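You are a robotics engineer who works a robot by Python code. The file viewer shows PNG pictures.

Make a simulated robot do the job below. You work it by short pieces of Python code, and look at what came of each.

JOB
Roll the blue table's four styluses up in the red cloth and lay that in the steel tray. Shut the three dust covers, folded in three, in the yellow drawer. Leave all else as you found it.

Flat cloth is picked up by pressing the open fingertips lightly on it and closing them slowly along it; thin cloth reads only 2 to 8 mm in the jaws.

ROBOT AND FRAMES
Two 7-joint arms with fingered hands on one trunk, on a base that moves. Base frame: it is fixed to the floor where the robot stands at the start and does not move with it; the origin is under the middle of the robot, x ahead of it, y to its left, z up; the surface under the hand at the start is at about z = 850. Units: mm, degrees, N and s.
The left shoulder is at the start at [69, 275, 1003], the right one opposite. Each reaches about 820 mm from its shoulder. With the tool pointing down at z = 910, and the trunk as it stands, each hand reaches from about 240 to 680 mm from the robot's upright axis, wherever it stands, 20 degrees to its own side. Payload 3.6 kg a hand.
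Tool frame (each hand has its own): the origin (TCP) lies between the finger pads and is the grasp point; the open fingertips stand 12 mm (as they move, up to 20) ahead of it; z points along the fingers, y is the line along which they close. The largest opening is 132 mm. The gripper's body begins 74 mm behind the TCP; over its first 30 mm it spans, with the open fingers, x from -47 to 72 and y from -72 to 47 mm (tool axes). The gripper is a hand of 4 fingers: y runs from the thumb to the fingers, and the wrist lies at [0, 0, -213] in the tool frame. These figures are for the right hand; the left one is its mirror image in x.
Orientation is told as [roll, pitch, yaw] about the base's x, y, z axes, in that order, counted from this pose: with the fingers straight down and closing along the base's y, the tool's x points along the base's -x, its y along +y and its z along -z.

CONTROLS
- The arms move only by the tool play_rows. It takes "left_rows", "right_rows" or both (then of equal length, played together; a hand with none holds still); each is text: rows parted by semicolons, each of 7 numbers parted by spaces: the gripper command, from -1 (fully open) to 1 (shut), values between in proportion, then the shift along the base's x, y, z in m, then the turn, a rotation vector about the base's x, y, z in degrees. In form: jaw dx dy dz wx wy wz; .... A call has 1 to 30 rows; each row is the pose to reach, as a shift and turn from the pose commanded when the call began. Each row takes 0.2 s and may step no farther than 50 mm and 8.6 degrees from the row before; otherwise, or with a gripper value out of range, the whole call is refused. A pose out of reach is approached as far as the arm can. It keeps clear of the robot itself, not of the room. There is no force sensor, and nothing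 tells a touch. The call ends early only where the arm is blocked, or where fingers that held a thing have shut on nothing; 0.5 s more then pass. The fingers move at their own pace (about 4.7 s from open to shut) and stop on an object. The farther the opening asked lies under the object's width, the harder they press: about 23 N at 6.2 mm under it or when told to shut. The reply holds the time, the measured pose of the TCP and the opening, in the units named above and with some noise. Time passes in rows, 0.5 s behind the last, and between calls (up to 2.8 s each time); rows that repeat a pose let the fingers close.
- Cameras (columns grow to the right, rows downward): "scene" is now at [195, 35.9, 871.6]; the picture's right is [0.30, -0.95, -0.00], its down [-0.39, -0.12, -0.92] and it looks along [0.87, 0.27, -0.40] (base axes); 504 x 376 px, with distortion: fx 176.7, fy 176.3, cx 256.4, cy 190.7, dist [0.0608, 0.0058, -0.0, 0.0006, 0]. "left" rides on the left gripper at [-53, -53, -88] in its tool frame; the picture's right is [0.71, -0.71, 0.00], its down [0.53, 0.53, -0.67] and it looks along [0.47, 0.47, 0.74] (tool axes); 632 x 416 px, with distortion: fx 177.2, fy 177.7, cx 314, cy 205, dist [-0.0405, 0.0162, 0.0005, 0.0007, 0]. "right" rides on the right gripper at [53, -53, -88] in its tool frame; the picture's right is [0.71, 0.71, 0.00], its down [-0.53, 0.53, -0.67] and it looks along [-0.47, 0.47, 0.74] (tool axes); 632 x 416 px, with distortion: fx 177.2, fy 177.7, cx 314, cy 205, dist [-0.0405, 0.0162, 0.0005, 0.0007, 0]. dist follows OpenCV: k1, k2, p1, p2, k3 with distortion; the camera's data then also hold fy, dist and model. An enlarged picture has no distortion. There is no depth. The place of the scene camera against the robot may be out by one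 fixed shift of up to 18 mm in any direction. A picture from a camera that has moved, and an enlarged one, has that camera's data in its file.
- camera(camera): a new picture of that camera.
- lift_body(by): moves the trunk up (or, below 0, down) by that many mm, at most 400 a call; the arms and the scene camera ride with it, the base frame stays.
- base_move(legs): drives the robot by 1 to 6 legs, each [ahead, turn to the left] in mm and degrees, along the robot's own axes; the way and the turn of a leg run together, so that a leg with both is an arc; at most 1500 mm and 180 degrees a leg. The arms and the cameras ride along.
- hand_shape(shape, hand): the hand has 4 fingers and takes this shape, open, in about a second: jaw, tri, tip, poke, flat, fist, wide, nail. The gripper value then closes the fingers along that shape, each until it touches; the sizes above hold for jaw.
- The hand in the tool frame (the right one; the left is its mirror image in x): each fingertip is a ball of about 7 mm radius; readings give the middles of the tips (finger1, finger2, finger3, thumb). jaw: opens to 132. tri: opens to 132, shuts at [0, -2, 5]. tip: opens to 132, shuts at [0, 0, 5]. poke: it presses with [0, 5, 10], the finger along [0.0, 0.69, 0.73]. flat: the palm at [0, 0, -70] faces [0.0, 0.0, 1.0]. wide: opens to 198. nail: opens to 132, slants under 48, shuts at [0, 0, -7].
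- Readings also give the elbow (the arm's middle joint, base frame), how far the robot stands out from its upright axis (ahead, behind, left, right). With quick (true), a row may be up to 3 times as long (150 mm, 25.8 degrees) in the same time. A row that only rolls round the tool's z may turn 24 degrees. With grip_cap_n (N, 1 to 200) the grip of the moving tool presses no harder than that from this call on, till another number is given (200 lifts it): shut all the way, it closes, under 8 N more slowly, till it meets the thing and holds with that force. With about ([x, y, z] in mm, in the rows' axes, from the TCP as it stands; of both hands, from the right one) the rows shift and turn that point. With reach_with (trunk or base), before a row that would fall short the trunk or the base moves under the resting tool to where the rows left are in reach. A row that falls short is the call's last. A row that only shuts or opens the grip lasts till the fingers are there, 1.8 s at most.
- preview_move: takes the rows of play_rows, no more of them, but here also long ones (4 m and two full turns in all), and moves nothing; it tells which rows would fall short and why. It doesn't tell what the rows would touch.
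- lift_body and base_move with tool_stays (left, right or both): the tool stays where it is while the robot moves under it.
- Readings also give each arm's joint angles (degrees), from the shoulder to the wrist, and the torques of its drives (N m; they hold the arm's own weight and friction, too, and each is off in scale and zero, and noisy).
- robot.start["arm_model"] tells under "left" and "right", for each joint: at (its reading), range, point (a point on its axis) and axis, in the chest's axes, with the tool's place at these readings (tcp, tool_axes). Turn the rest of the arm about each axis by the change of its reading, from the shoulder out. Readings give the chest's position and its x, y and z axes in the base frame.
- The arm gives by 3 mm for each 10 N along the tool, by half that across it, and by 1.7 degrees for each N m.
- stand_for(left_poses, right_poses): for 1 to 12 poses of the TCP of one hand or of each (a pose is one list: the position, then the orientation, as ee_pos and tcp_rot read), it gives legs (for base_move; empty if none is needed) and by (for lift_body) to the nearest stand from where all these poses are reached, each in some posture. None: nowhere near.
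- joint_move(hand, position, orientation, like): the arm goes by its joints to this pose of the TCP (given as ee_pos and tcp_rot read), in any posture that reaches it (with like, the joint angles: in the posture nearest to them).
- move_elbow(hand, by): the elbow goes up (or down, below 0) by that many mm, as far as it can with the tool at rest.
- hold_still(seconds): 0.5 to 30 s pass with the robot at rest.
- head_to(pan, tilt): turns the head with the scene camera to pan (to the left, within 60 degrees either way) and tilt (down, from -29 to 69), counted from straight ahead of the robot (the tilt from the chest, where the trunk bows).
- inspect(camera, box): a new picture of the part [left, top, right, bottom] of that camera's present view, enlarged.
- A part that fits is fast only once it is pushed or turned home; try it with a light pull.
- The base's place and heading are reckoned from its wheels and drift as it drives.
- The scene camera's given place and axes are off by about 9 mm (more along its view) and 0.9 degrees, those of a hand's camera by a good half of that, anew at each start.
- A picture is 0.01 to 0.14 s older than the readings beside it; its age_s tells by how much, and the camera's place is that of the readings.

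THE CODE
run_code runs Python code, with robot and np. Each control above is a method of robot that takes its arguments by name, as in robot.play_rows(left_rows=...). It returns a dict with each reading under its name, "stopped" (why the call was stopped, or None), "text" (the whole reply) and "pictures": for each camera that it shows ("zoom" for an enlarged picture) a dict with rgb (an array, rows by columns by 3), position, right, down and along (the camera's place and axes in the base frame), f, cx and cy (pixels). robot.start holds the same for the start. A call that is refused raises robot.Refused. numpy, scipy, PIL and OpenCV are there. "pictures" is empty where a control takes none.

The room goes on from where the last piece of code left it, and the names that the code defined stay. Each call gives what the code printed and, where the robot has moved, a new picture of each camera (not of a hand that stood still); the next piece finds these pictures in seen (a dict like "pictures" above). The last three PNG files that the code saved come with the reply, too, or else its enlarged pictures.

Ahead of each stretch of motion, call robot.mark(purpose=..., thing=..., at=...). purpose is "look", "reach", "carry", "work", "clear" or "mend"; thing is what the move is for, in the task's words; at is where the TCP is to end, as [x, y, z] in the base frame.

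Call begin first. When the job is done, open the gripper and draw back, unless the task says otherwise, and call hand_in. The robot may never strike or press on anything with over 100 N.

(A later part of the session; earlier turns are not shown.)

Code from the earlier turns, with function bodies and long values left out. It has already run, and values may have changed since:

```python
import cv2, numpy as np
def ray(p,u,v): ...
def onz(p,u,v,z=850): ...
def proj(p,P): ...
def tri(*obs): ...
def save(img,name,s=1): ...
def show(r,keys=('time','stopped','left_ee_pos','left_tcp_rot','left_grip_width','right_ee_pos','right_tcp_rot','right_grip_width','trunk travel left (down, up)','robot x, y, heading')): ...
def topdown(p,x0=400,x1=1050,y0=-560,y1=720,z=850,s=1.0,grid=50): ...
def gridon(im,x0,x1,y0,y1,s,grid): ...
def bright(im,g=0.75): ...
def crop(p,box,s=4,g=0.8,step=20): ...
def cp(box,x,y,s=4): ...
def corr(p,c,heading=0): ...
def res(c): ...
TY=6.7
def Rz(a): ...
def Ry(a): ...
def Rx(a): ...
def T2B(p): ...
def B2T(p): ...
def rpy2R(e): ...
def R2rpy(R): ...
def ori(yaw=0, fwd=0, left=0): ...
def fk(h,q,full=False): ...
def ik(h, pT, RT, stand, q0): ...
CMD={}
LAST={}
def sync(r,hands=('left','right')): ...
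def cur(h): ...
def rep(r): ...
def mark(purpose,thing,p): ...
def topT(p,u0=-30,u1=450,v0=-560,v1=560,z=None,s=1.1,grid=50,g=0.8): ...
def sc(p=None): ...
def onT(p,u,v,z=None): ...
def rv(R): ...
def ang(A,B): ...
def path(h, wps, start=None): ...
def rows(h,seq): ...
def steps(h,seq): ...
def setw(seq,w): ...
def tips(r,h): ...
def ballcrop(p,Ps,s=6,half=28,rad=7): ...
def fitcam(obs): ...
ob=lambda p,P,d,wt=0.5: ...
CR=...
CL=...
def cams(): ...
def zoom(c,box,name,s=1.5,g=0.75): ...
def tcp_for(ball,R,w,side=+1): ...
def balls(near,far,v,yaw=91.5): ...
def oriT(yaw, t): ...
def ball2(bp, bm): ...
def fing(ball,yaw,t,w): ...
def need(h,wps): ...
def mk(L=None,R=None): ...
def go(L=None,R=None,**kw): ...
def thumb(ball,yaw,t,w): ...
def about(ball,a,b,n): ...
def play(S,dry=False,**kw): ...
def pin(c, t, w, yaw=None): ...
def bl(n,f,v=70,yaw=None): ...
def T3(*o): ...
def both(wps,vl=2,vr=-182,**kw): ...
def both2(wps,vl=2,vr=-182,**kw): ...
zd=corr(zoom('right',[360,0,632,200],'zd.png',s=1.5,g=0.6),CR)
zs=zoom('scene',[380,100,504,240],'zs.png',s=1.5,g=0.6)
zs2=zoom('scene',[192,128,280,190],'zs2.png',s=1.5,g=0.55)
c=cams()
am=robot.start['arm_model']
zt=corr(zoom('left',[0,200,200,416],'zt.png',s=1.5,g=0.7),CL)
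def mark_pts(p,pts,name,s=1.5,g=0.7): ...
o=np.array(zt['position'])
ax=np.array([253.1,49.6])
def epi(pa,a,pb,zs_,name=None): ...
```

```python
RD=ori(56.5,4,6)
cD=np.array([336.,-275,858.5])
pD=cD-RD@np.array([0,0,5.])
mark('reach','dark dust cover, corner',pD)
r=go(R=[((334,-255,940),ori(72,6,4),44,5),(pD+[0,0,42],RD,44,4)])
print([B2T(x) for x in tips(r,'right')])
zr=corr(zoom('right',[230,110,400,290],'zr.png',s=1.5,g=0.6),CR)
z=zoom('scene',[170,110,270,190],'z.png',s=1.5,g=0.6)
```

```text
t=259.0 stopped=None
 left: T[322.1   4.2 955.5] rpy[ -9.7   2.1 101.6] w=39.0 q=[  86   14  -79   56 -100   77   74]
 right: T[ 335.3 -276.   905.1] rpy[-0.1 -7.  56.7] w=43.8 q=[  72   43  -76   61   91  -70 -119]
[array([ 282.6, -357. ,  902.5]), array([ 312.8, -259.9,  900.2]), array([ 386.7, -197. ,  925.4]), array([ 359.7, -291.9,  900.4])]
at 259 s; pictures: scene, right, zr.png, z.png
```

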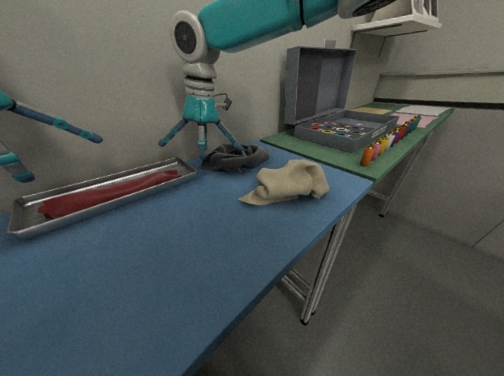

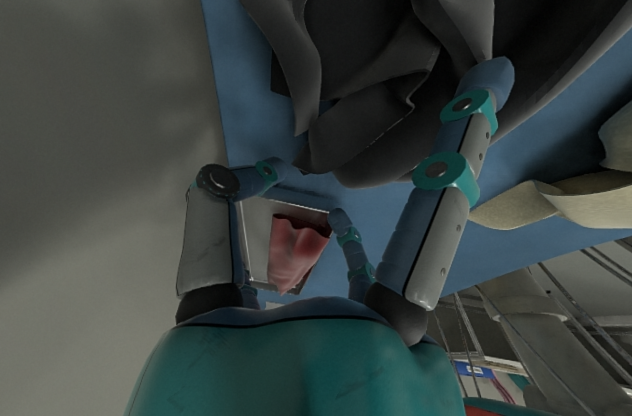

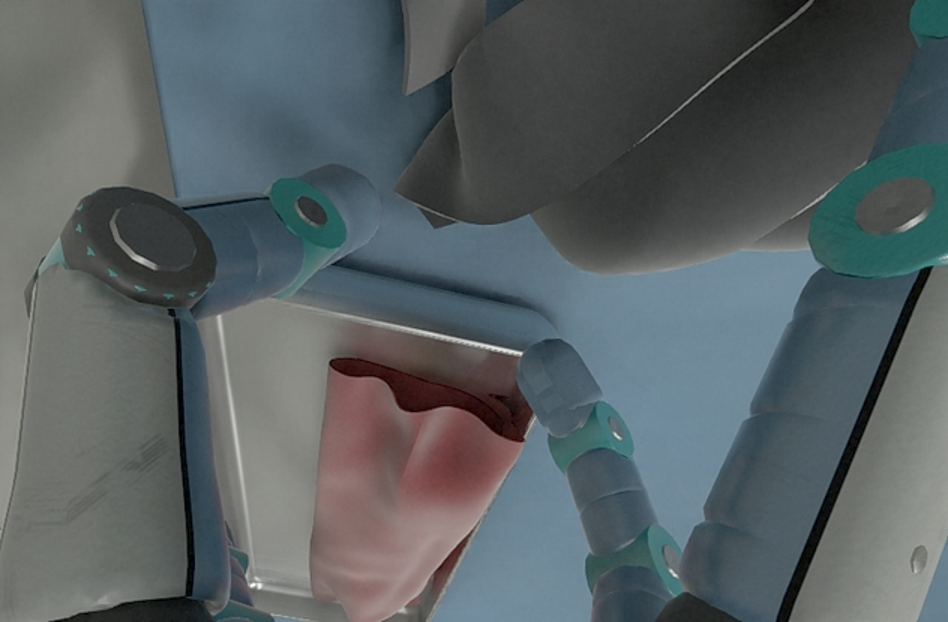

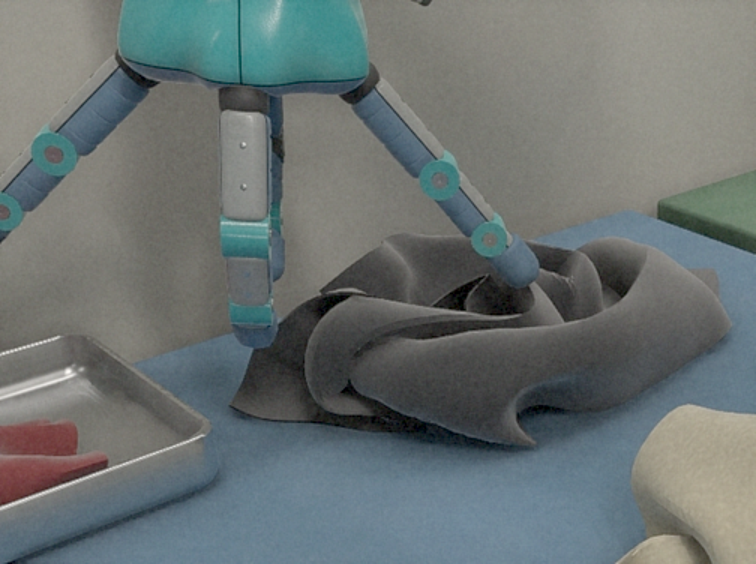

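```python
print(onT(zr,437/1.5,227/1.5,854),T3((zr,437,227),(z,231,406)),T3((zr,393,190),(zd,200,218)),T3((zr,405,95),(z,320,291)))
RD=ori(58,1,1.5)
cD=np.array([337.,-275,859.5]);pD=cD-RD@np.array([0,0,5.])
r=go(R=[(pD+[0,0,20],RD,44,3),(pD,RD,44,4)])
print([B2T(x) for x in tips(r,'right')])
zr=corr(zoom('right',[230,110,400,290],'zr.png',s=1.5,g=0.6),CR)
z=zoom('scene',[170,120,270,195],'z.png',s=1.5,g=0.6)
```

```text
[ 343.1 -256.5  854. ] (array([ 341.5, -261.5,  856.8]), 2.7) (array([ 353.3, -278.5,  873.1]), 1.0) (array([ 350.9, -311.1,  886.8]), 3.2)
t=260.8 stopped=None
 left: T[322.    4.2 955.5] rpy[ -9.7   2.1 101.6] w=39.0 q=[  86   14  -79   56 -100   77   74]
 right: T[ 336.7 -275.4  864.6] rpy[-0.1 -1.8 58. ] w=43.8 q=[  70   36  -79   51   88  -71 -122]
[array([ 285.9, -357.4,  870.8]), array([ 313.5, -260.1,  859.6]), array([ 387. , -194. ,  876.3]), array([ 361.2, -291.1,  859.9])]
at 261 s; pictures: scene, right, zr.png, z.png
```

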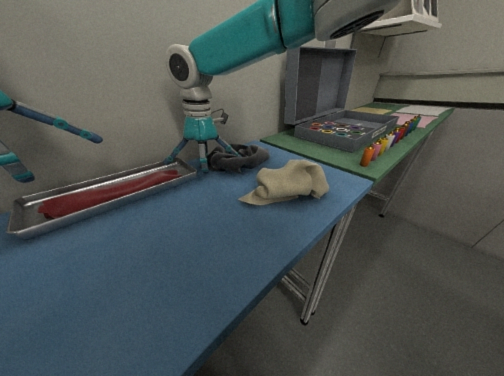

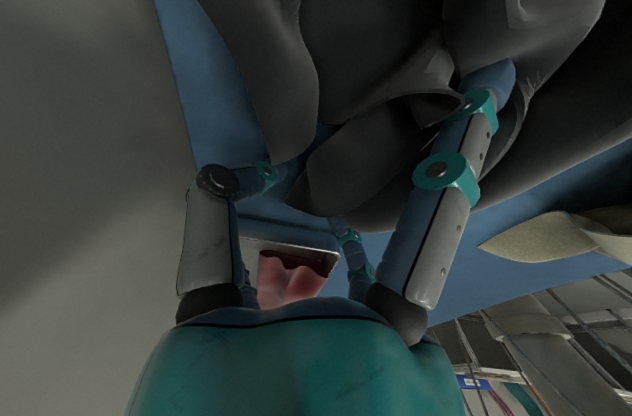

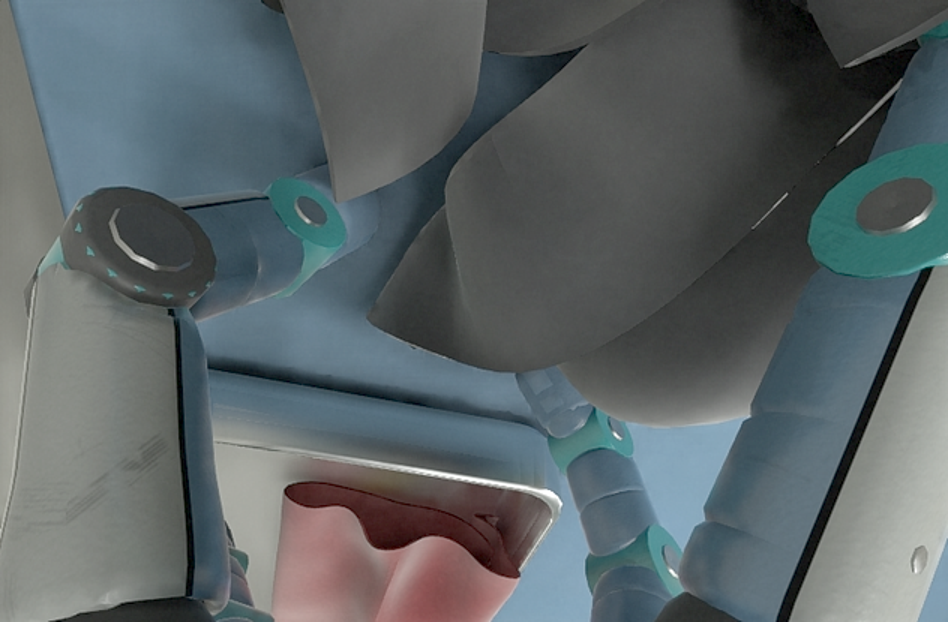

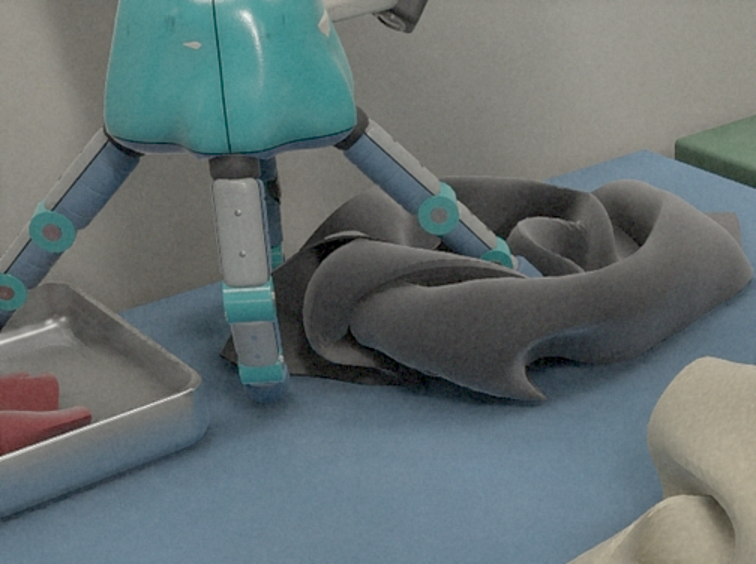

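```python
r=go(R=[(pD+[0,1,0],None,0,8),(None,None,0,2)])
mark('carry','dark dust cover',(285,-270,1290))
r=go(R=[(pD+[0,3,45],None,0,5)])
zr=corr(zoom('right',[230,110,400,290],'zr.png',s=1.5,g=0.6),CR)
z=zoom('scene',[170,120,270,195],'z.png',s=1.5,g=0.6)
```

```text
t=263.9 stopped=None
 left: T[322.    4.2 955.5] rpy[ -9.7   2.1 101.6] w=39.0 q=[  86   14  -79   56 -100   77   74]
 right: T[ 336.8 -275.3  864.9] rpy[-0.1 -1.7 58. ] w=10.2 q=[  71   36  -79   51   88  -72 -122]
t=265.4 stopped=None
 left: T[322.2   4.1 955.6] rpy[ -9.7   2.1 101.6] w=39.0 q=[  86   14  -79   56 -100   77   74]
 right: T[ 337.  -272.3  909.1] rpy[-0.1 -1.9 58. ] w=10.2 q=[  75   40  -80   57   91  -75 -120]
at 266 s; pictures: scene, right, zr.png, z.png
```

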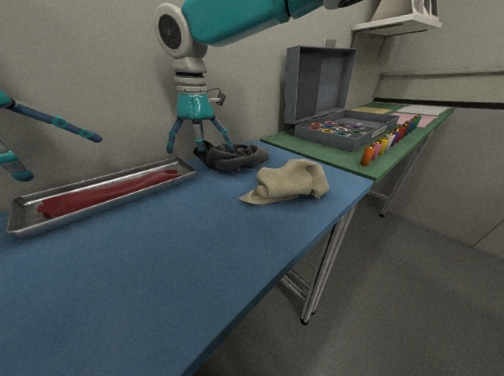

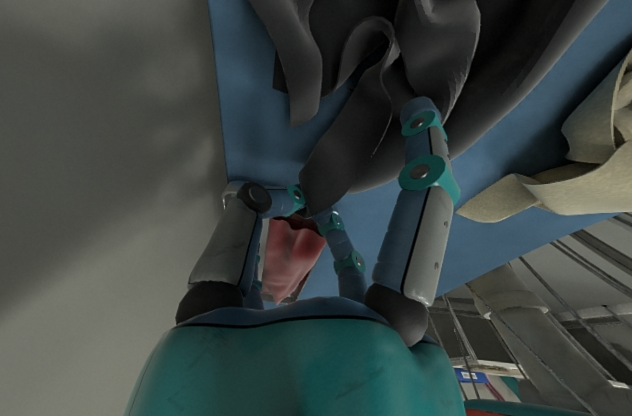

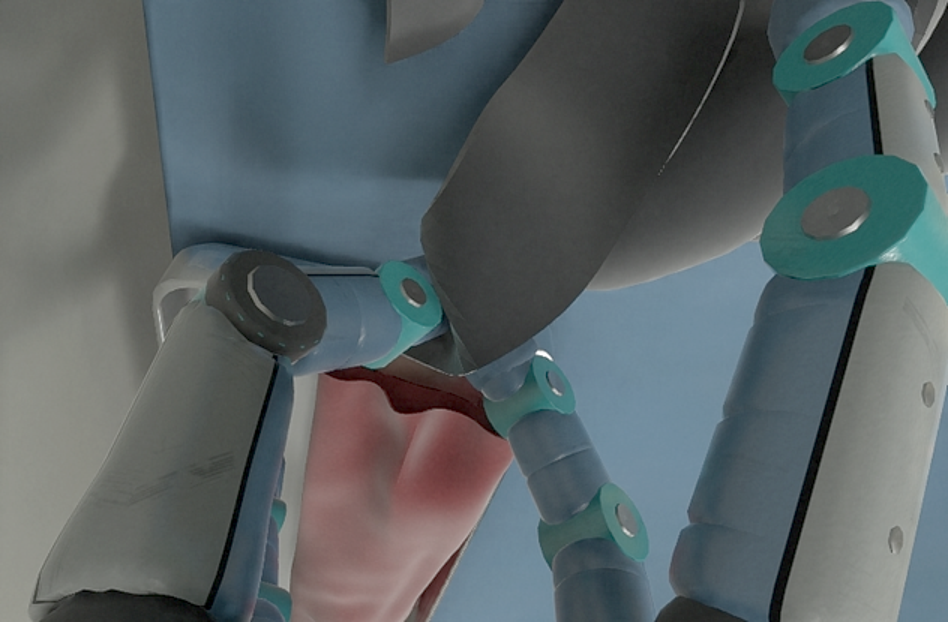

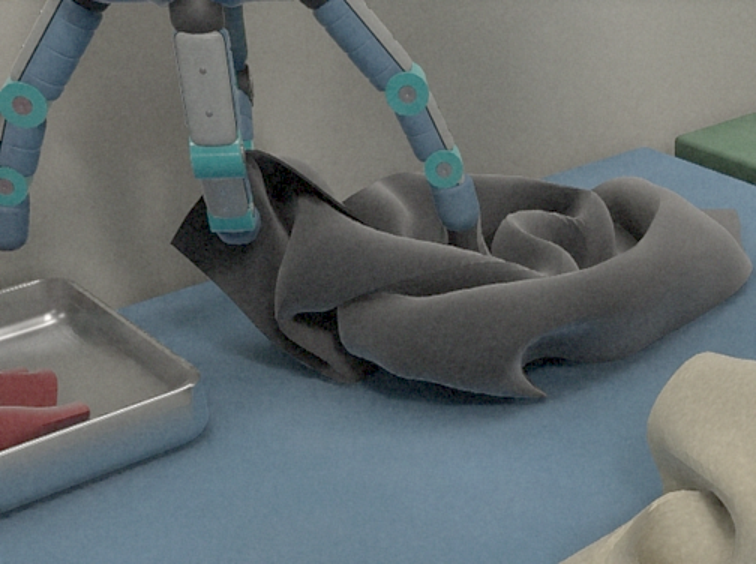

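```python
Rw=[((325,-285,1010),ori(62,8),0,6),((300,-290,1170),ori(70,25),0,8),((280,-280,1285),ori(75,40),0,7)]
r=go(R=Rw)
p=sc();save(bright(p['rgb'],0.65),'s.png',2)
```

```text
t=270.8 stopped=None
 left: T[322.1   4.2 955.4] rpy[ -9.7   2.1 101.6] w=39.0 q=[  86   14  -79   56 -100   77   74]
 right: T[ 280.2 -280.5 1285.3] rpy[-39.   -9.4  78.2] w=10.2 q=[ 100   74  -65  106   83  -82 -111]
at 271 s; pictures: scene, right, s.png
```

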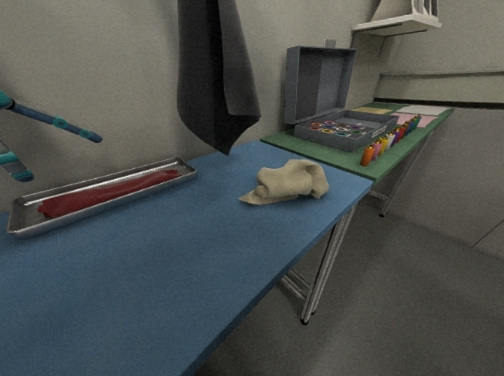

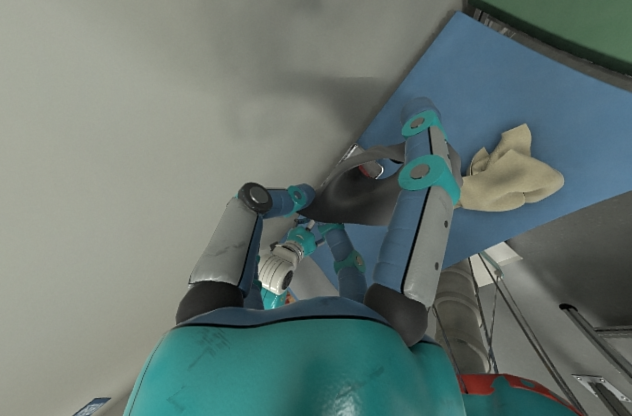

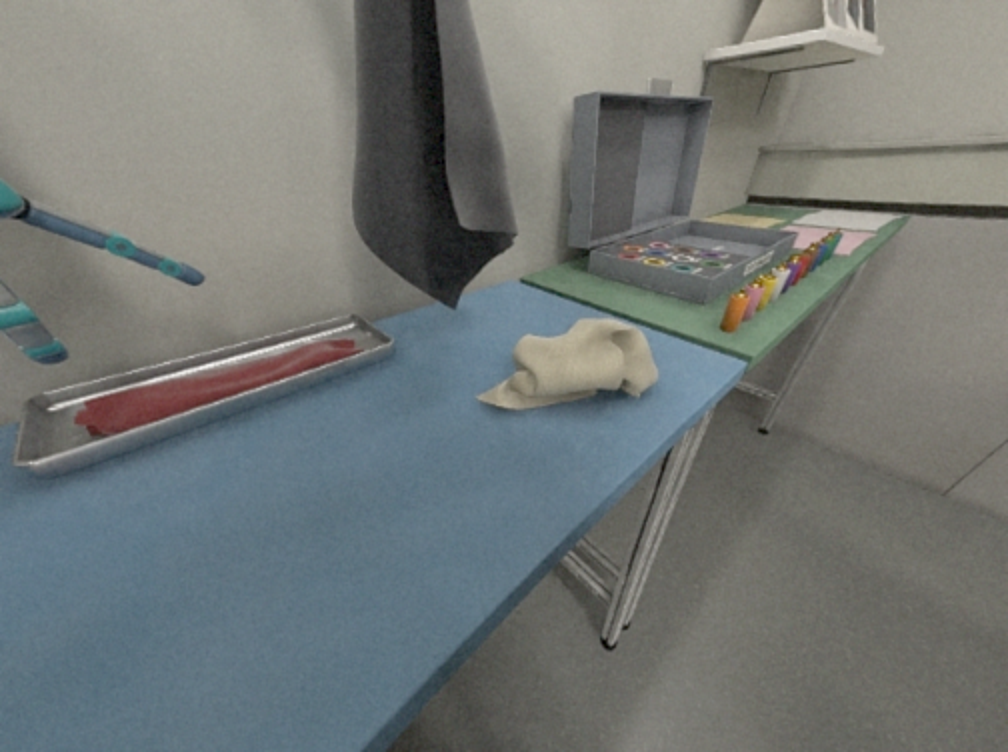

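```python
mark('carry','dark dust cover',(102,-174,1285))
r=robot.base_move(legs=[[-230,12.6]]);sync(r);CMD['right'][2]=0;rep(r)
print(r['robot x, y, heading'],B2T([*r['robot x, y, heading'][:2],0]))
r=robot.head_to(pan=0,tilt=35);LAST.update(r)
p=sc();save(bright(p['rgb'],0.7),'s.png',2)
```

```text
t=273.3 stopped=None
 left: T[ 84.5 105.  955.1] rpy[ -9.6   2.1 114.4] w=39.0 q=[  86   14  -79   56 -100   77   75]
 right: T[ 104.8 -182.4 1284.2] rpy[-38.9  -9.4  90.5] w=10.2 q=[ 100   74  -65  106   83  -82 -111]
[31.9, 5.9, 16.6] [-465.8   -4.8    0. ]
at 275 s; pictures: scene, right, left, s.png
```

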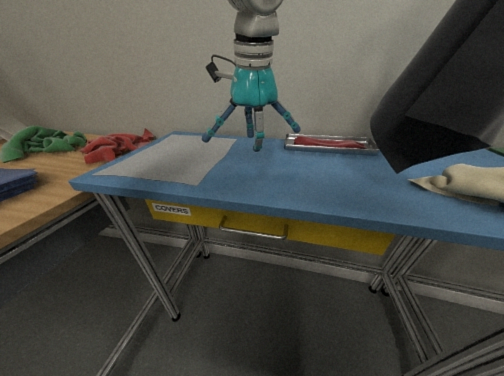

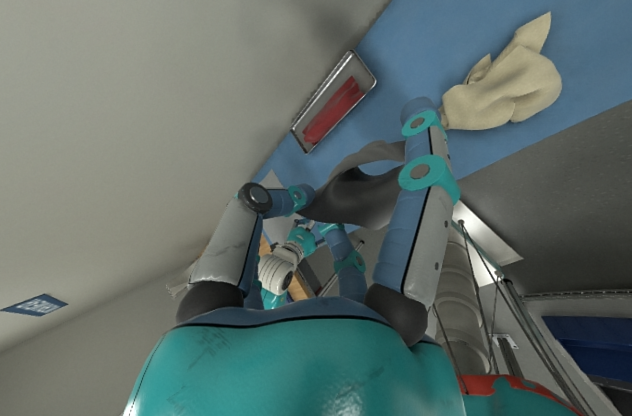

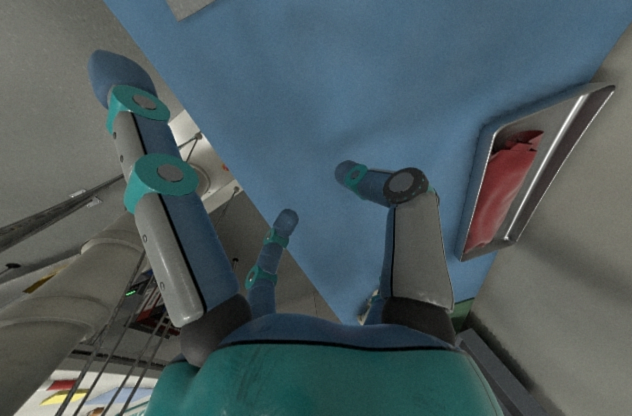

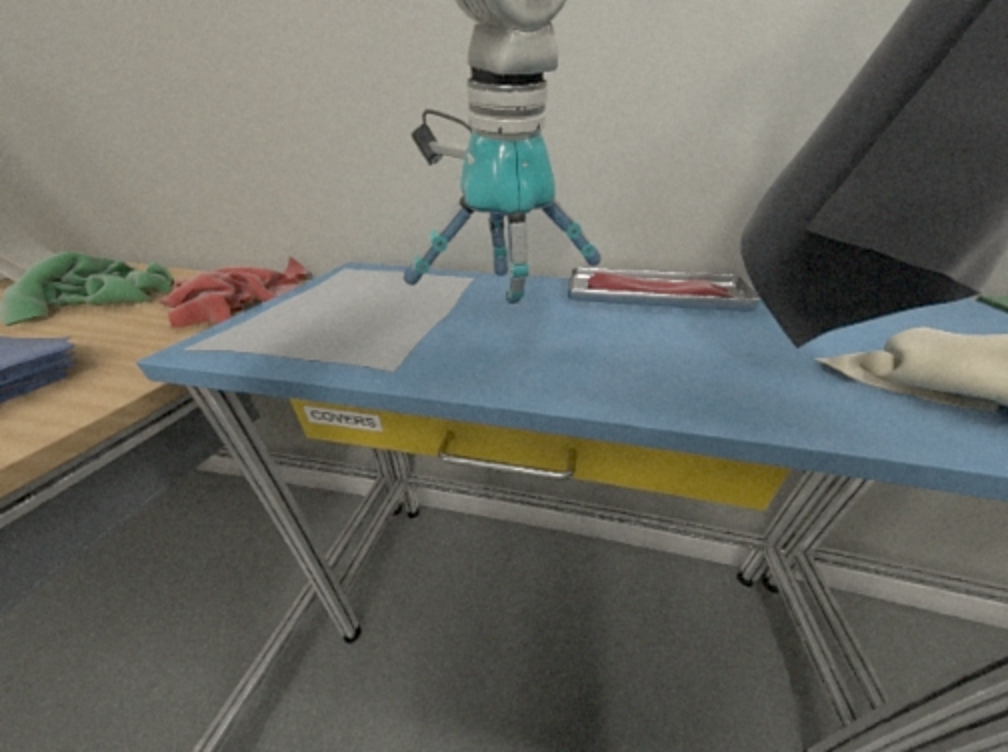

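```python
zh=zoom('scene',[135,170,325,270],'zh.png',s=1.5)
save(topT(p,-60,450,-400,560,z=850,s=1.1),'t.png',1)
print(r['chest position'],B2T(r['chest position']))
def stand():
    c=B2T(LAST['chest position']);return (c[0],c[1],LAST['robot x, y, heading'][2]-TY,c[2])
def sim(h,wps,st=None,q0=None,start=None,every=2):
    st=stand() if st is None else st;q=np.array(LAST[h+'_joint angles']) if q0 is None else np.array(q0)
    for i,(p_,R_,w_) in enumerate(path(h,wps,start)):
        q,e,a=ik(h,p_,R_,st,q)
        if i%every==every-1: print(np.round(p_),np.round(q).astype(int),round(e,1),round(a,1))
    return q
Lw=[((-30,115,930),ori(100,30),44,6),((-75,120,810),ori(85,62),44,6),((-35,115,764),ori(82,72),44,4),((12,112,755),ori(82,72),44,3),((-130,112,755),ori(80,58),0,6),((-260,112,755),ori(78,48),0,6)]
sim('left',Lw)
```

```text
[31.3, 9.0, 1222.5] [-466.1   -1.6 1222.5]
[ 51. 108. 950.] [  84   21  -82   75 -107   74   85] 0.0 0.0
[  5. 112. 942.] [  82   27  -85   95 -119   74   96] 0.0 0.0
[-30. 115. 930.] [  79   30  -89  109 -133   75  104] 0.0 0.0
[-51. 117. 899.] [  75   28  -97  114 -153   80  112] 0.0 0.0
[-68. 119. 851.] [  92    8 -131  111 -161   79  148] 0.0 0.0
[-75. 120. 810.] [  90   -7 -144  101 -161   85  160] 2.8 0.8
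[-61. 118. 782.] [  82   -9 -144   91 -161   88  153] 14.7 4.1
[-35. 115. 764.] [  79  -10 -144   81 -161   85  149] 21.4 6.4
[  3. 113. 756.] [  77  -10 -144   72 -161   77  146] 21.1 6.9
[  5. 112. 755.] [  77  -10 -144   71 -161   76  145] 20.2 6.7
[-42. 112. 755.] [  79  -10 -144   82 -161   81  148] 15.5 4.8
[-104.  112.  755.] [  80   -9 -144   94 -161   86  151] 9.6 2.7
[-154.  112.  755.] [  79  -10 -144  101 -161   90  152] 5.7 1.4
[-207.  112.  755.] [  76  -11 -144  108 -161   95  153] 2.7 0.6
[-249.  112.  755.] [  72  -11 -144  111 -161   99  153] 1.2 0.3
at 278 s; pictures: zh.png, t.png
```

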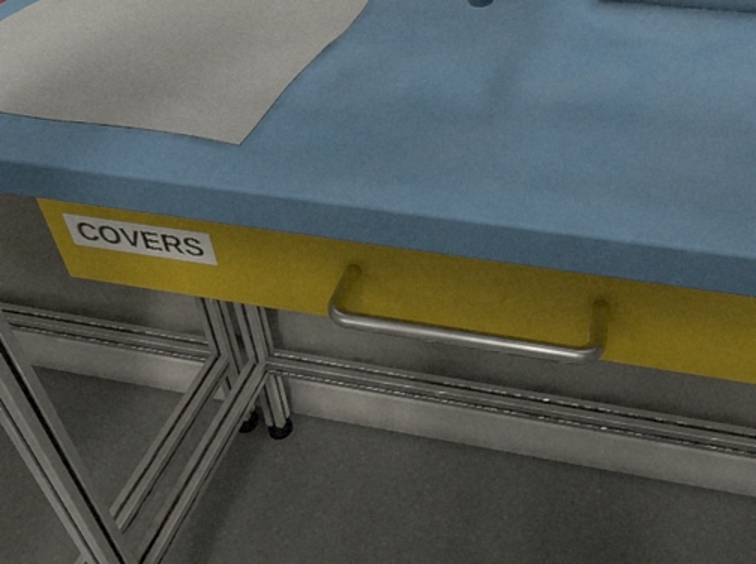

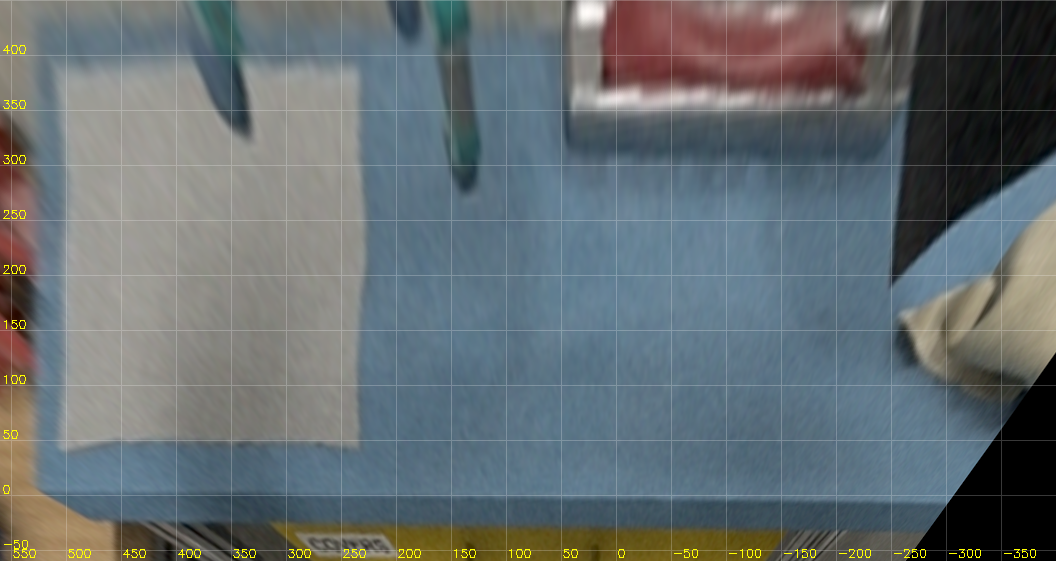

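```python
st=stand();qL=np.array(LAST['left_joint angles'])
def orid(az,pitch,roll=0):
    # fingers point along azimuth az (deg, left of +u), pitch deg below level; roll 0: finger below, thumb above
    return Rz(az)@ori(90,90-pitch)@Rz(roll)
for cz in (1222,1120,1020):
  for az in (0,-15):
    for pitch in (18,28):
        s2=(st[0]+(0 if cz>1200 else 10 if cz>1100 else 22),st[1],st[2],cz)
        out=[]
        for q0 in (np.array([79,10,-100,90,-140,70,120.]),np.array([79,40,-90,90,20,-70,-30.])):
            q,e,a=ik('left',(12,112,755),orid(az,pitch),s2,q0);out.append((np.round(q).astype(int).tolist(),round(e,1)))
        print(cz,az,pitch,out)
# handle position: two views
print(onT(zh,345/1.5,322/1.5,756),onT(zh,585/1.5,356/1.5,756),onT(zh,355/1.5,271/1.5,756),onT(zh,601/1.5,304/1.5,756),onT(zh,70/1.5,277/1.5,708))
```

```text
1222 0 18 [([77, -10, -144, 69, -161, 75, 153], np.float64(20.8)), ([58, 6, -120, 68, -18, -74, -45], np.float64(0.0))]
1222 0 28 [([80, -7, -144, 74, -161, 66, 154], np.float64(8.5)), ([63, 9, -119, 75, -6, -68, -49], np.float64(0.0))]
1222 -15 18 [([84, -10, -144, 76, -161, 69, 151], np.float64(47.4)), ([57, 15, -118, 72, -34, -61, -44], np.float64(0.0))]
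1222 -15 28 [([86, -7, -144, 77, -161, 59, 148], np.float64(32.5)), ([62, 17, -118, 78, -21, -56, -51], np.float64(0.0))]
1120 0 18 [([95, -7, -144, 94, -161, 83, 163], np.float64(4.2)), ([72, 15, -118, 95, -9, -86, -49], np.float64(0.0))]
1120 0 28 [([97, -1, -140, 97, -161, 73, 159], np.float64(0.0)), ([77, 17, -116, 98, 3, -79, -51], np.float64(0.0))]
1120 -15 18 [([102, -9, -144, 98, -161, 78, 163], np.float64(36.2)), ([70, 24, -117, 98, -24, -71, -52], np.float64(0.0))]
1120 -15 28 [([105, -6, -144, 99, -161, 66, 161], np.float64(24.8)), ([76, 24, -118, 101, -10, -65, -54], np.float64(0.0))]
1020 0 18 [([107, 4, -135, 112, -161, 87, 160], np.float64(0.0)), ([86, 20, -115, 113, 2, -93, -50], np.float64(0.0))]
1020 0 28 [([101, 17, -123, 115, -161, 80, 142], np.float64(0.0)), ([89, 24, -111, 115, 13, -85, -54], np.float64(0.0))]
1020 -15 18 [([118, -5, -143, 114, -161, 79, 169], np.float64(20.3)), ([84, 30, -117, 117, -13, -78, -53], np.float64(0.0))]
1020 -15 28 [([123, -2, -143, 115, -161, 65, 169], np.float64(16.3)), ([89, 32, -114, 118, 1, -70, -58], np.float64(0.0))]
[  2.8 164.3 756. ] [  3.7  21.  756. ] [ 46.4 172.9 756. ] [ 46.6  14.  756. ] [ 49.  399.3 708. ]
at 278 s; pictures: none, as the robot has not moved
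```

```python
def fkT(h,q,st=None):
    st=stand() if st is None else st
    p_,R_=fk(h,q);Rs=Rz(st[2]);return Rs@p_+np.array([st[0],st[1],st[3]]),Rs@R_
def jsim(h,qa,qb,n=10):
    for s in np.linspace(0,1,n+1):
        p_,R_=fkT(h,qa+(qb-qa)*s)
        ex=[p_+R_@np.array(x) for x in([96,0,-9],[-96,0,-9],[0,50,-20],[0,-50,-20])]
        print(round(s,1),np.round(p_),'dir',np.round(R_[:,2],2),'low',np.round(min(ex,key=lambda e:e[2])),'fwd',np.round(max(ex,key=lambda e:e[0])))
print(fkT('left',qL)[0])
for tgt,Rt in (((-70,112,800),orid(0,24)),((-60,112,900),orid(-5,28))):
    q,e,a=ik('left',tgt,Rt,st,np.array([70,25,-105,90,-10,-70,-48.]));print(np.round(q),e)
    jsim('left',qL,q)
```

```text
[ 85.1 106.8 963. ]
[  59.   15. -116.   97.  -15.  -89.  -54.] 0.0005711204915478134
0.0 [ 85. 107. 963.] dir [ 0.2  0.  -1. ] low [ 44. 194. 968.] fwd [126. 127. 992.]
0.1 [ 68.  43. 931.] dir [ 0.2 -0.2 -0.9] low [ 52. 137. 914.] fwd [113.  57. 957.]
0.2 [ 45. -13. 914.] dir [ 0.2 -0.5 -0.9] low [ 51.  76. 876.] fwd [ 91.  -2. 941.]
0.3 [ 24. -56. 909.] dir [ 0.2 -0.7 -0.7] low [ 45.  20. 854.] fwd [ 68. -45. 938.]
0.4 [ 10. -83. 911.] dir [ 0.2 -0.8 -0.5] low [ 40. -18. 846.] fwd [ 50. -67. 943.]
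0.5 [  3. -91. 911.] dir [ 0.4 -0.8 -0.4] low [ 39. -33. 843.] fwd [ 39. -33. 843.]
0.6 [  2. -81. 903.] dir [ 0.5 -0.8 -0.3] low [ 39. -21. 837.] fwd [ 39. -21. 837.]
0.7 [ -0. -52. 885.] dir [ 0.7 -0.7 -0.3] low [ 33.  16. 826.] fwd [ 33.  16. 826.]
0.8 [ -9.  -8. 858.] dir [ 0.8 -0.5 -0.3] low [ 13.  74. 811.] fwd [ 13.  74. 811.]
0.9 [-32.  49. 826.] dir [ 0.9 -0.3 -0.3] low [-70.  43. 789.] fwd [-25. 141. 801.]
1.0 [-70. 112. 800.] dir [ 0.9  0.  -0.4] low [-109.  112.  762.] fwd [-68. 112. 854.]
[  74.   24. -111.  117.   -3.  -88.  -60.] 0.0009568570837079807
0.0 [ 85. 107. 963.] dir [ 0.2  0.  -1. ] low [ 44. 194. 968.] fwd [126. 127. 992.]
0.1 [ 66.  36. 948.] dir [ 0.2 -0.3 -0.9] low [ 53. 130. 929.] fwd [111.  49. 974.]
0.2 [ 38. -25. 948.] dir [ 0.2 -0.5 -0.8] low [ 49.  62. 907.] fwd [ 84. -16. 975.]
0.3 [ 12. -71. 960.] dir [ 0.2 -0.7 -0.7] low [ 40.   2. 903.] fwd [ 56. -61. 990.]
0.4 [ -6. -98. 977.] dir [ 0.2 -0.8 -0.5] low [ 32. -40. 910.] fwd [  34.  -84. 1010.]
0.5 [ -14. -105.  990.] dir [ 0.3 -0.9 -0.3] low [ 30. -55. 921.] fwd [ 30. -55. 921.]
0.6 [-13. -94. 993.] dir [ 0.5 -0.9 -0.2] low [ 31. -41. 926.] fwd [ 31. -41. 926.]
0.7 [-10. -64. 981.] dir [ 0.6 -0.8 -0.2] low [ 30.  -1. 920.] fwd [ 30.  -1. 920.]
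0.8 [-13. -17. 957.] dir [ 0.8 -0.6 -0.3] low [ 16.  60. 908.] fwd [ 16.  60. 908.]
0.9 [-29.  43. 926.] dir [ 0.9 -0.3 -0.4] low [-68.  40. 890.] fwd [-14. 134. 899.]
1.0 [-60. 112. 900.] dir [ 0.9 -0.1 -0.5] low [-101.  116.  865.] fwd [-54. 111. 954.]
at 278 s; pictures: none, as the robot has not moved
```

```python
for az,pitch in ((10,26),(15,22),(20,20),(5,26)):
    Rg=orid(az,pitch);g=np.array([10,105,755.]);d=Rg[:,2]
    Lw=[((-25,110,935),ori(108,28),40,5),(g-d*85+[0,0,30],orid(az,pitch+12),36,6),(g-d*40,Rg,34,4),(g,Rg,34,3),((-120,105,755),orid(az-10,42),0,6),((-260,105,755),orid(-8,50),0,6)]
    print(az,pitch,go(L=Lw,dry=True))
sim('left',Lw)
```

```text
preview: left hand would fall short: row 30 (row 30: the arm would meet the robot's body; short by 15.0 mm and 1.0 degrees; another posture of the arm reaches the last pose; with reach_with the robot looks for a place from which the rows are in reach)
10 26 False
preview: left hand would fall short: row 30 (row 30: the arm would meet the robot's body; short by 9.0 mm and 1.0 degrees; another posture of the arm reaches the last pose; with reach_with the robot looks for a place from which the rows are in reach)
15 22 False
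preview: left hand would fall short: row 16, 17, 18, 30 (row 16: the arm would meet the robot's body; short by 8.0 mm and 0.0 degrees; another posture of the arm reaches the last pose; with reach_with the robot looks for a place from which the rows are in reach)
20 20 False
preview: left hand would fall short: row 27, 28, 29, 30 (row 27: the arm would meet the robot's body; short by 29.0 mm and 2.0 degrees; another posture of the arm reaches the last pose; with reach_with the robot looks for a place from which the rows are in reach)
5 26 False
[ 43. 107. 950.] [  83   22  -82   78 -108   74   89] 0.0 0.0
[ -9. 110. 941.] [  80   28  -85  100 -123   74  104] 0.0 0.0
[-35. 109. 924.] [  78   28  -90  109 -137   77  112] 0.0 0.0
[-54. 104. 885.] [  74   24  -98  111 -153   82  118] 0.0 0.0
[-65.  99. 840.] [  78   14 -115  106 -161   82  132] 0.0 0.0
[-62.  99. 808.] [  83    2 -130   98 -161   82  148] 0.0 0.0
[-38. 101. 782.] [  81   -7 -140   86 -161   81  156] 0.0 0.0
[-12. 103. 765.] [  79   -9 -144   77 -161   75  157] 0.0 0.0
[ 10. 105. 755.] [  77   -9 -144   70 -161   70  155] 1.1 0.4
[-14. 105. 755.] [  80   -8 -144   77 -161   71  156] 1.3 0.4
[-66. 105. 755.] [  84   -7 -144   91 -161   71  159] 2.4 0.8
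[-120.  105.  755.] [  86   -8 -144  101 -161   73  161] 3.9 1.2
[-173.  105.  755.] [  86   -9 -144  108 -161   78  163] 2.8 0.8
[-227.  105.  755.] [  83  -11 -144  114 -161   84  163] 2.1 0.5
[-260.  105.  755.] [  80  -12 -144  117 -161   88  163] 1.9 0.4
at 281 s; pictures: scene
```

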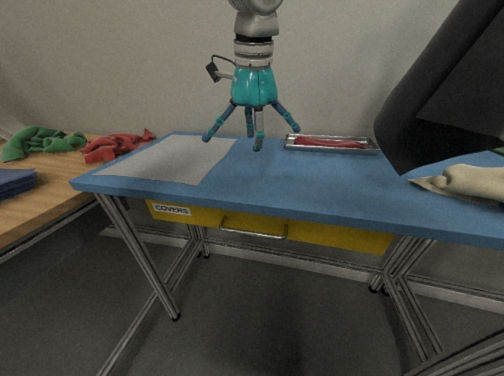

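```python
g=np.array([9,108,755.])
for roll in (12,-12):
  for fin in ((-8,48),(-15,40),(0,50)):
    Rg=orid(12,24,roll);d=Rg[:,2]
    Lw=[((-25,110,935),ori(108,28),40,5),(g-d*85+[0,0,30],orid(12,36,roll),36,6),(g-d*40,Rg,34,4),(g,Rg,34,3),((-120,108,755),orid(4,36,roll),0,6),((-262,108,755),orid(*fin,roll),0,6)]
    print(roll,fin,go(L=Lw,dry=True))
```

```text
preview: left hand would fall short: row 28, 29, 30 (row 28: the arm would meet the robot's body; short by 9.0 mm and 1.0 degrees; another posture of the arm reaches the last pose; with reach_with the robot looks for a place from which the rows are in reach)
12 (-8, 48) False
preview: left hand would fall short: row 26, 27, 28, 29, 30 (row 26: the arm would meet the robot's body; short by 14.0 mm and 2.0 degrees; another posture of the arm reaches the last pose; with reach_with the robot looks for a place from which the rows are in reach)
12 (-15, 40) False
preview: every row is in reach
12 (0, 50) True
preview: left hand would fall short: row 28, 29, 30 (row 28: the arm would meet the robot's body; short by 6.0 mm and 1.0 degrees; another posture of the arm reaches the last pose; with reach_with the robot looks for a place from which the rows are in reach)
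-12 (-8, 48) False
preview: left hand would fall short: row 26, 27, 28, 29, 30 (row 26: the arm would meet the robot's body; short by 10.0 mm and 2.0 degrees; another posture of the arm reaches the last pose; with reach_with the robot looks for a place from which the rows are in reach)
-12 (-15, 40) False
preview: every row is in reach
-12 (0, 50) True
at 281 s; pictures: scene
```

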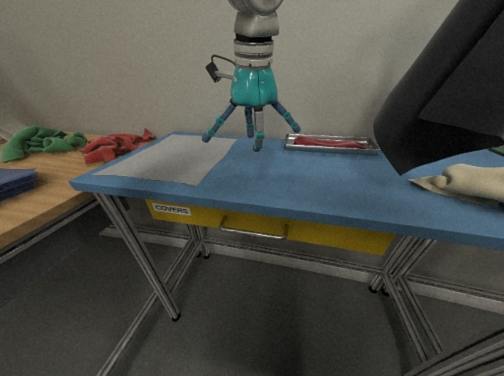

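```python
roll=12;Rg=orid(12,24,roll);d=Rg[:,2]
mark('reach','yellow drawer handle',g)
r=go(L=[((-25,110,935),ori(108,28),40,5),(g-d*85+[0,0,30],orid(12,36,roll),36,6),(g-d*42,Rg,34,4)])
c=cams();save(bright(c['left']['rgb']),'l.png',1.5)
zh2=zoom('scene',[170,150,340,280],'zh.png',s=1.5)
```

```text
t=284.7 stopped=None
 left: T[-29.3 100.  772.2] rpy[-65.4 -10.8  97. ] w=33.6 q=[  73   -5 -132   77 -164   86  136]
 right: T[ 103.9 -182.2 1284.8] rpy[-39.   -9.4  90.5] w=10.2 q=[ 100   74  -65  106   83  -82 -111]
at 285 s; pictures: scene, left, l.png, zh.png
```

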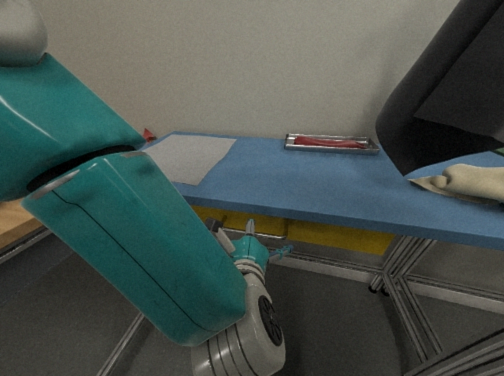

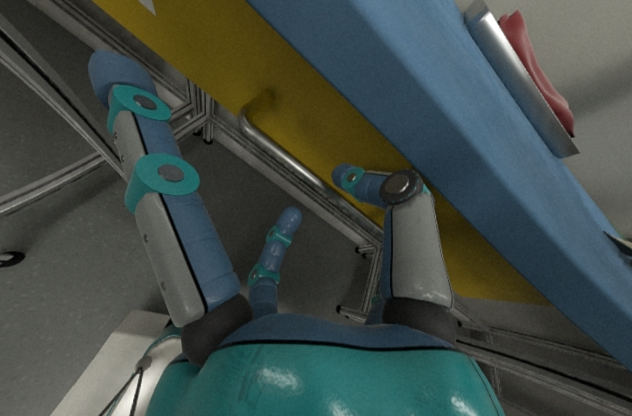

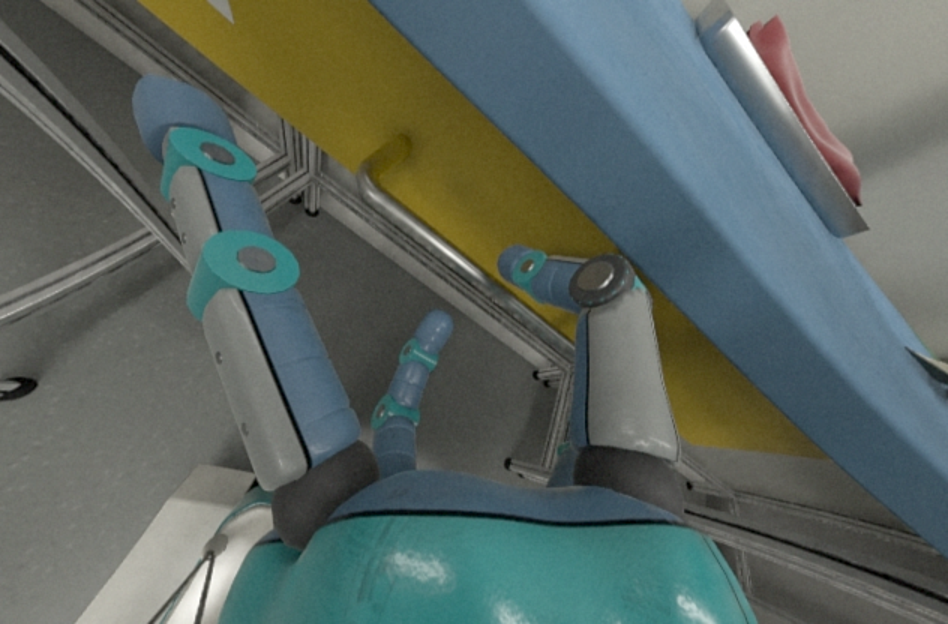

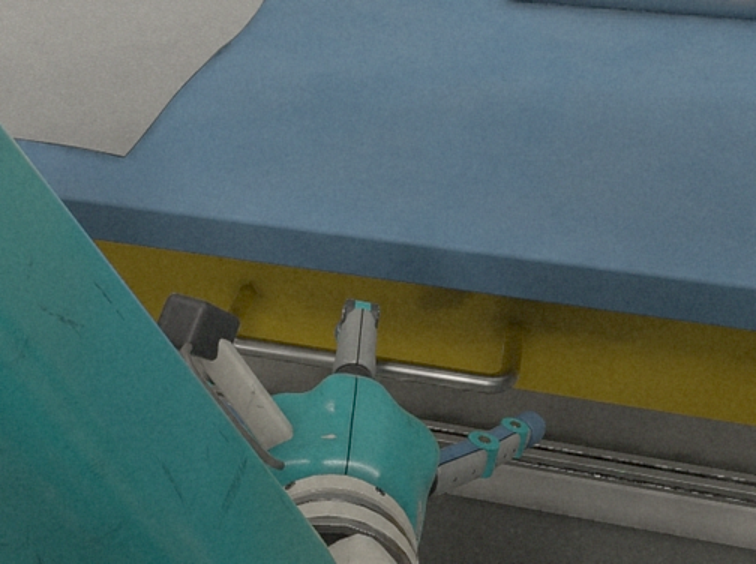

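```python
cl=c['left']
print('post',T3((zh,355,271),(cl,400,147)),'bend',T3((zh,340,318),(cl,366,188)))
def onU(p,a,u):
    o=B2T(p['position']);d=Rz(-TY)@ray(p,a[0]/1.5,a[1]/1.5);return o+d*(u-o[0])/d[0]
for a in [(385,207),(470,272),(540,328)]: print('bar',onU(cl,a,0),onU(cl,a,5),onU(cl,a,10))
for a in [(420,50),(600,228),(800,420)]: print('under edge',onU(cl,a,-3),onU(cl,a,0))
for a in [(560,58),(700,222),(860,432)]: print('top edge',onU(cl,a,-3),onU(cl,a,0))
for a in [(450,337)]: print('bar scene',onU(zh,a,0),onU(zh,a,5),onU(zh,a,10))
print([B2T(x) for x in tips(r,'left')])
```

```text
post (array([ 99.1, 195.3, 702.2]), 1.6) bend (array([-25.2, 155.6, 788.2]), 2.2)
bar [  0.  157.2 751.8] [  5.  158.7 745.5] [ 10.  160.2 739.1]
bar [  0.  102.7 753.2] [  5.  101.3 746.9] [ 10.   99.8 740.6]
bar [  0.   47.9 752.9] [  5.   43.4 746.6] [ 10.   38.9 740.3]
under edge [ -3.  163.  821.2] [  0.  164.2 819.7]
under edge [ -3.   86.1 821.8] [  0.   84.6 820.3]
under edge [ -3.  -59.  826.5] [  0.  -65.5 825.1]
top edge [ -3.  131.  843.7] [  0.  131.1 842.9]
top edge [ -3.   70.4 844.5] [  0.   68.4 843.8]
top edge [ -3.  -67.1 840. ] [  0.  -73.9 839.1]
bar scene [  0.   99.  759.6] [  5.  100.3 753.9] [ 10.  101.5 748.1]
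[array([-49.7, 192.3, 794.3]), array([-34.5, 103.2, 750. ]), array([-27.2,   5.1, 758.2]), array([-14.5,  98.5, 791.7])]
at 285 s; pictures: none, as the robot has not moved
```

```python
g=np.array([9,105,747.])
r=go(L=[((-12,101,757),Rg,34,2),(g,Rg,34,3),(None,None,0,6),(None,None,0,1)])
c=cams();save(bright(c['left']['rgb']),'l.png',1.5)
print([B2T(x) for x in tips(r,'left')])
```

```text
t=290.3 stopped=None
 left: T[  7.8 104.6 747.5] rpy[-65.3 -10.7  97.1] w=0.0 q=[  69   -6 -134   64 -165   76  134]
 right: T[ 103.9 -182.2 1284.7] rpy[-39.   -9.4  90.5] w=10.2 q=[ 100   74  -65  106   83  -82 -111]
[array([ -8.1, 191.7, 765.7]), array([ 11.1, 104.9, 744.9]), array([ 13.5,  13.3, 732.2]), array([ 14.1, 104.6, 751.6])]
at 290 s; pictures: scene, left, l.png
```

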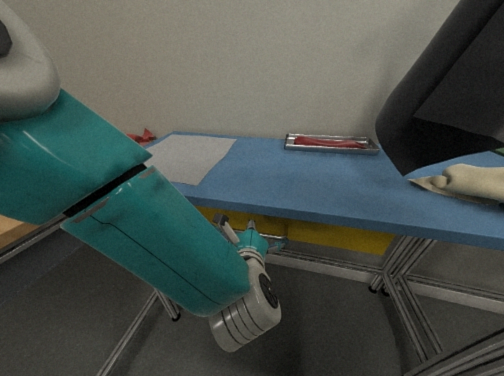

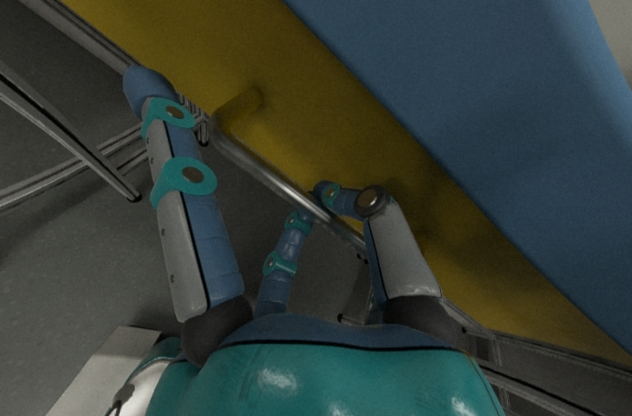

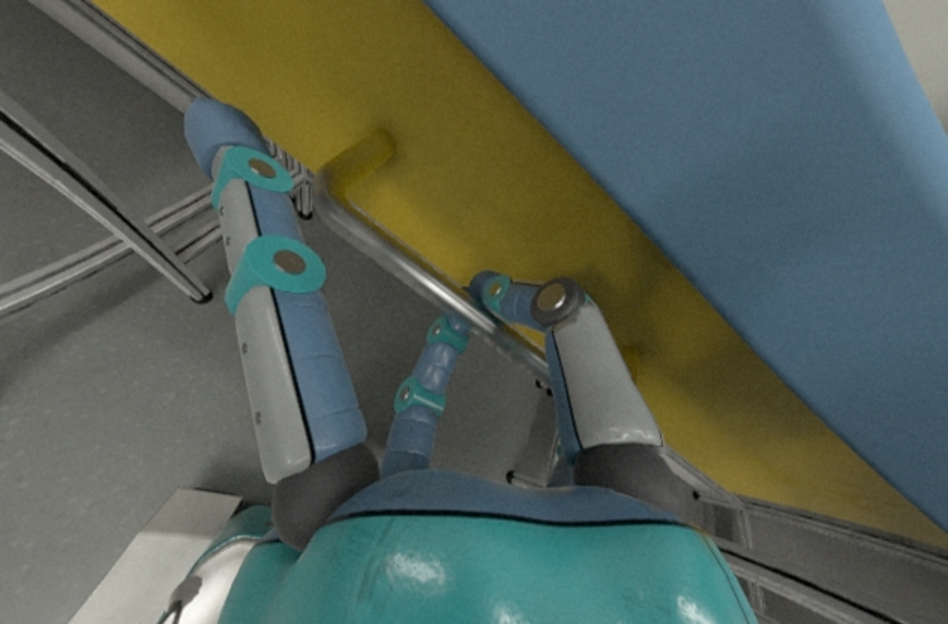

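```python
def hb(u,az,pitch,n,w=0,v=105,zb=750.):
    R_=orid(az,pitch,roll);return (np.array([u,v,zb])+R_[:,2]*6,R_,w,n)
mark('work','yellow drawer',(-215,105,746))
r=go(L=[hb(-20,11,25,4),hb(-110,5,35,7),hb(-215,1,46,9)])
c=cams();save(bright(c['left']['rgb']),'l.png',1.5)
p=sc();save(bright(p['rgb'],0.7),'s.png',2)
```

```text
t=294.7 stopped=None
 left: T[-209.8  107.5  746.9] rpy[-43.6  -8.4  82.4] w=0.0 q=[  74   -3 -137  109 -163   90  143]
 right: T[ 103.9 -182.2 1284.8] rpy[-39.   -9.4  90.5] w=10.2 q=[ 100   74  -65  106   83  -82 -111]
at 295 s; pictures: scene, left, l.png, s.png
```

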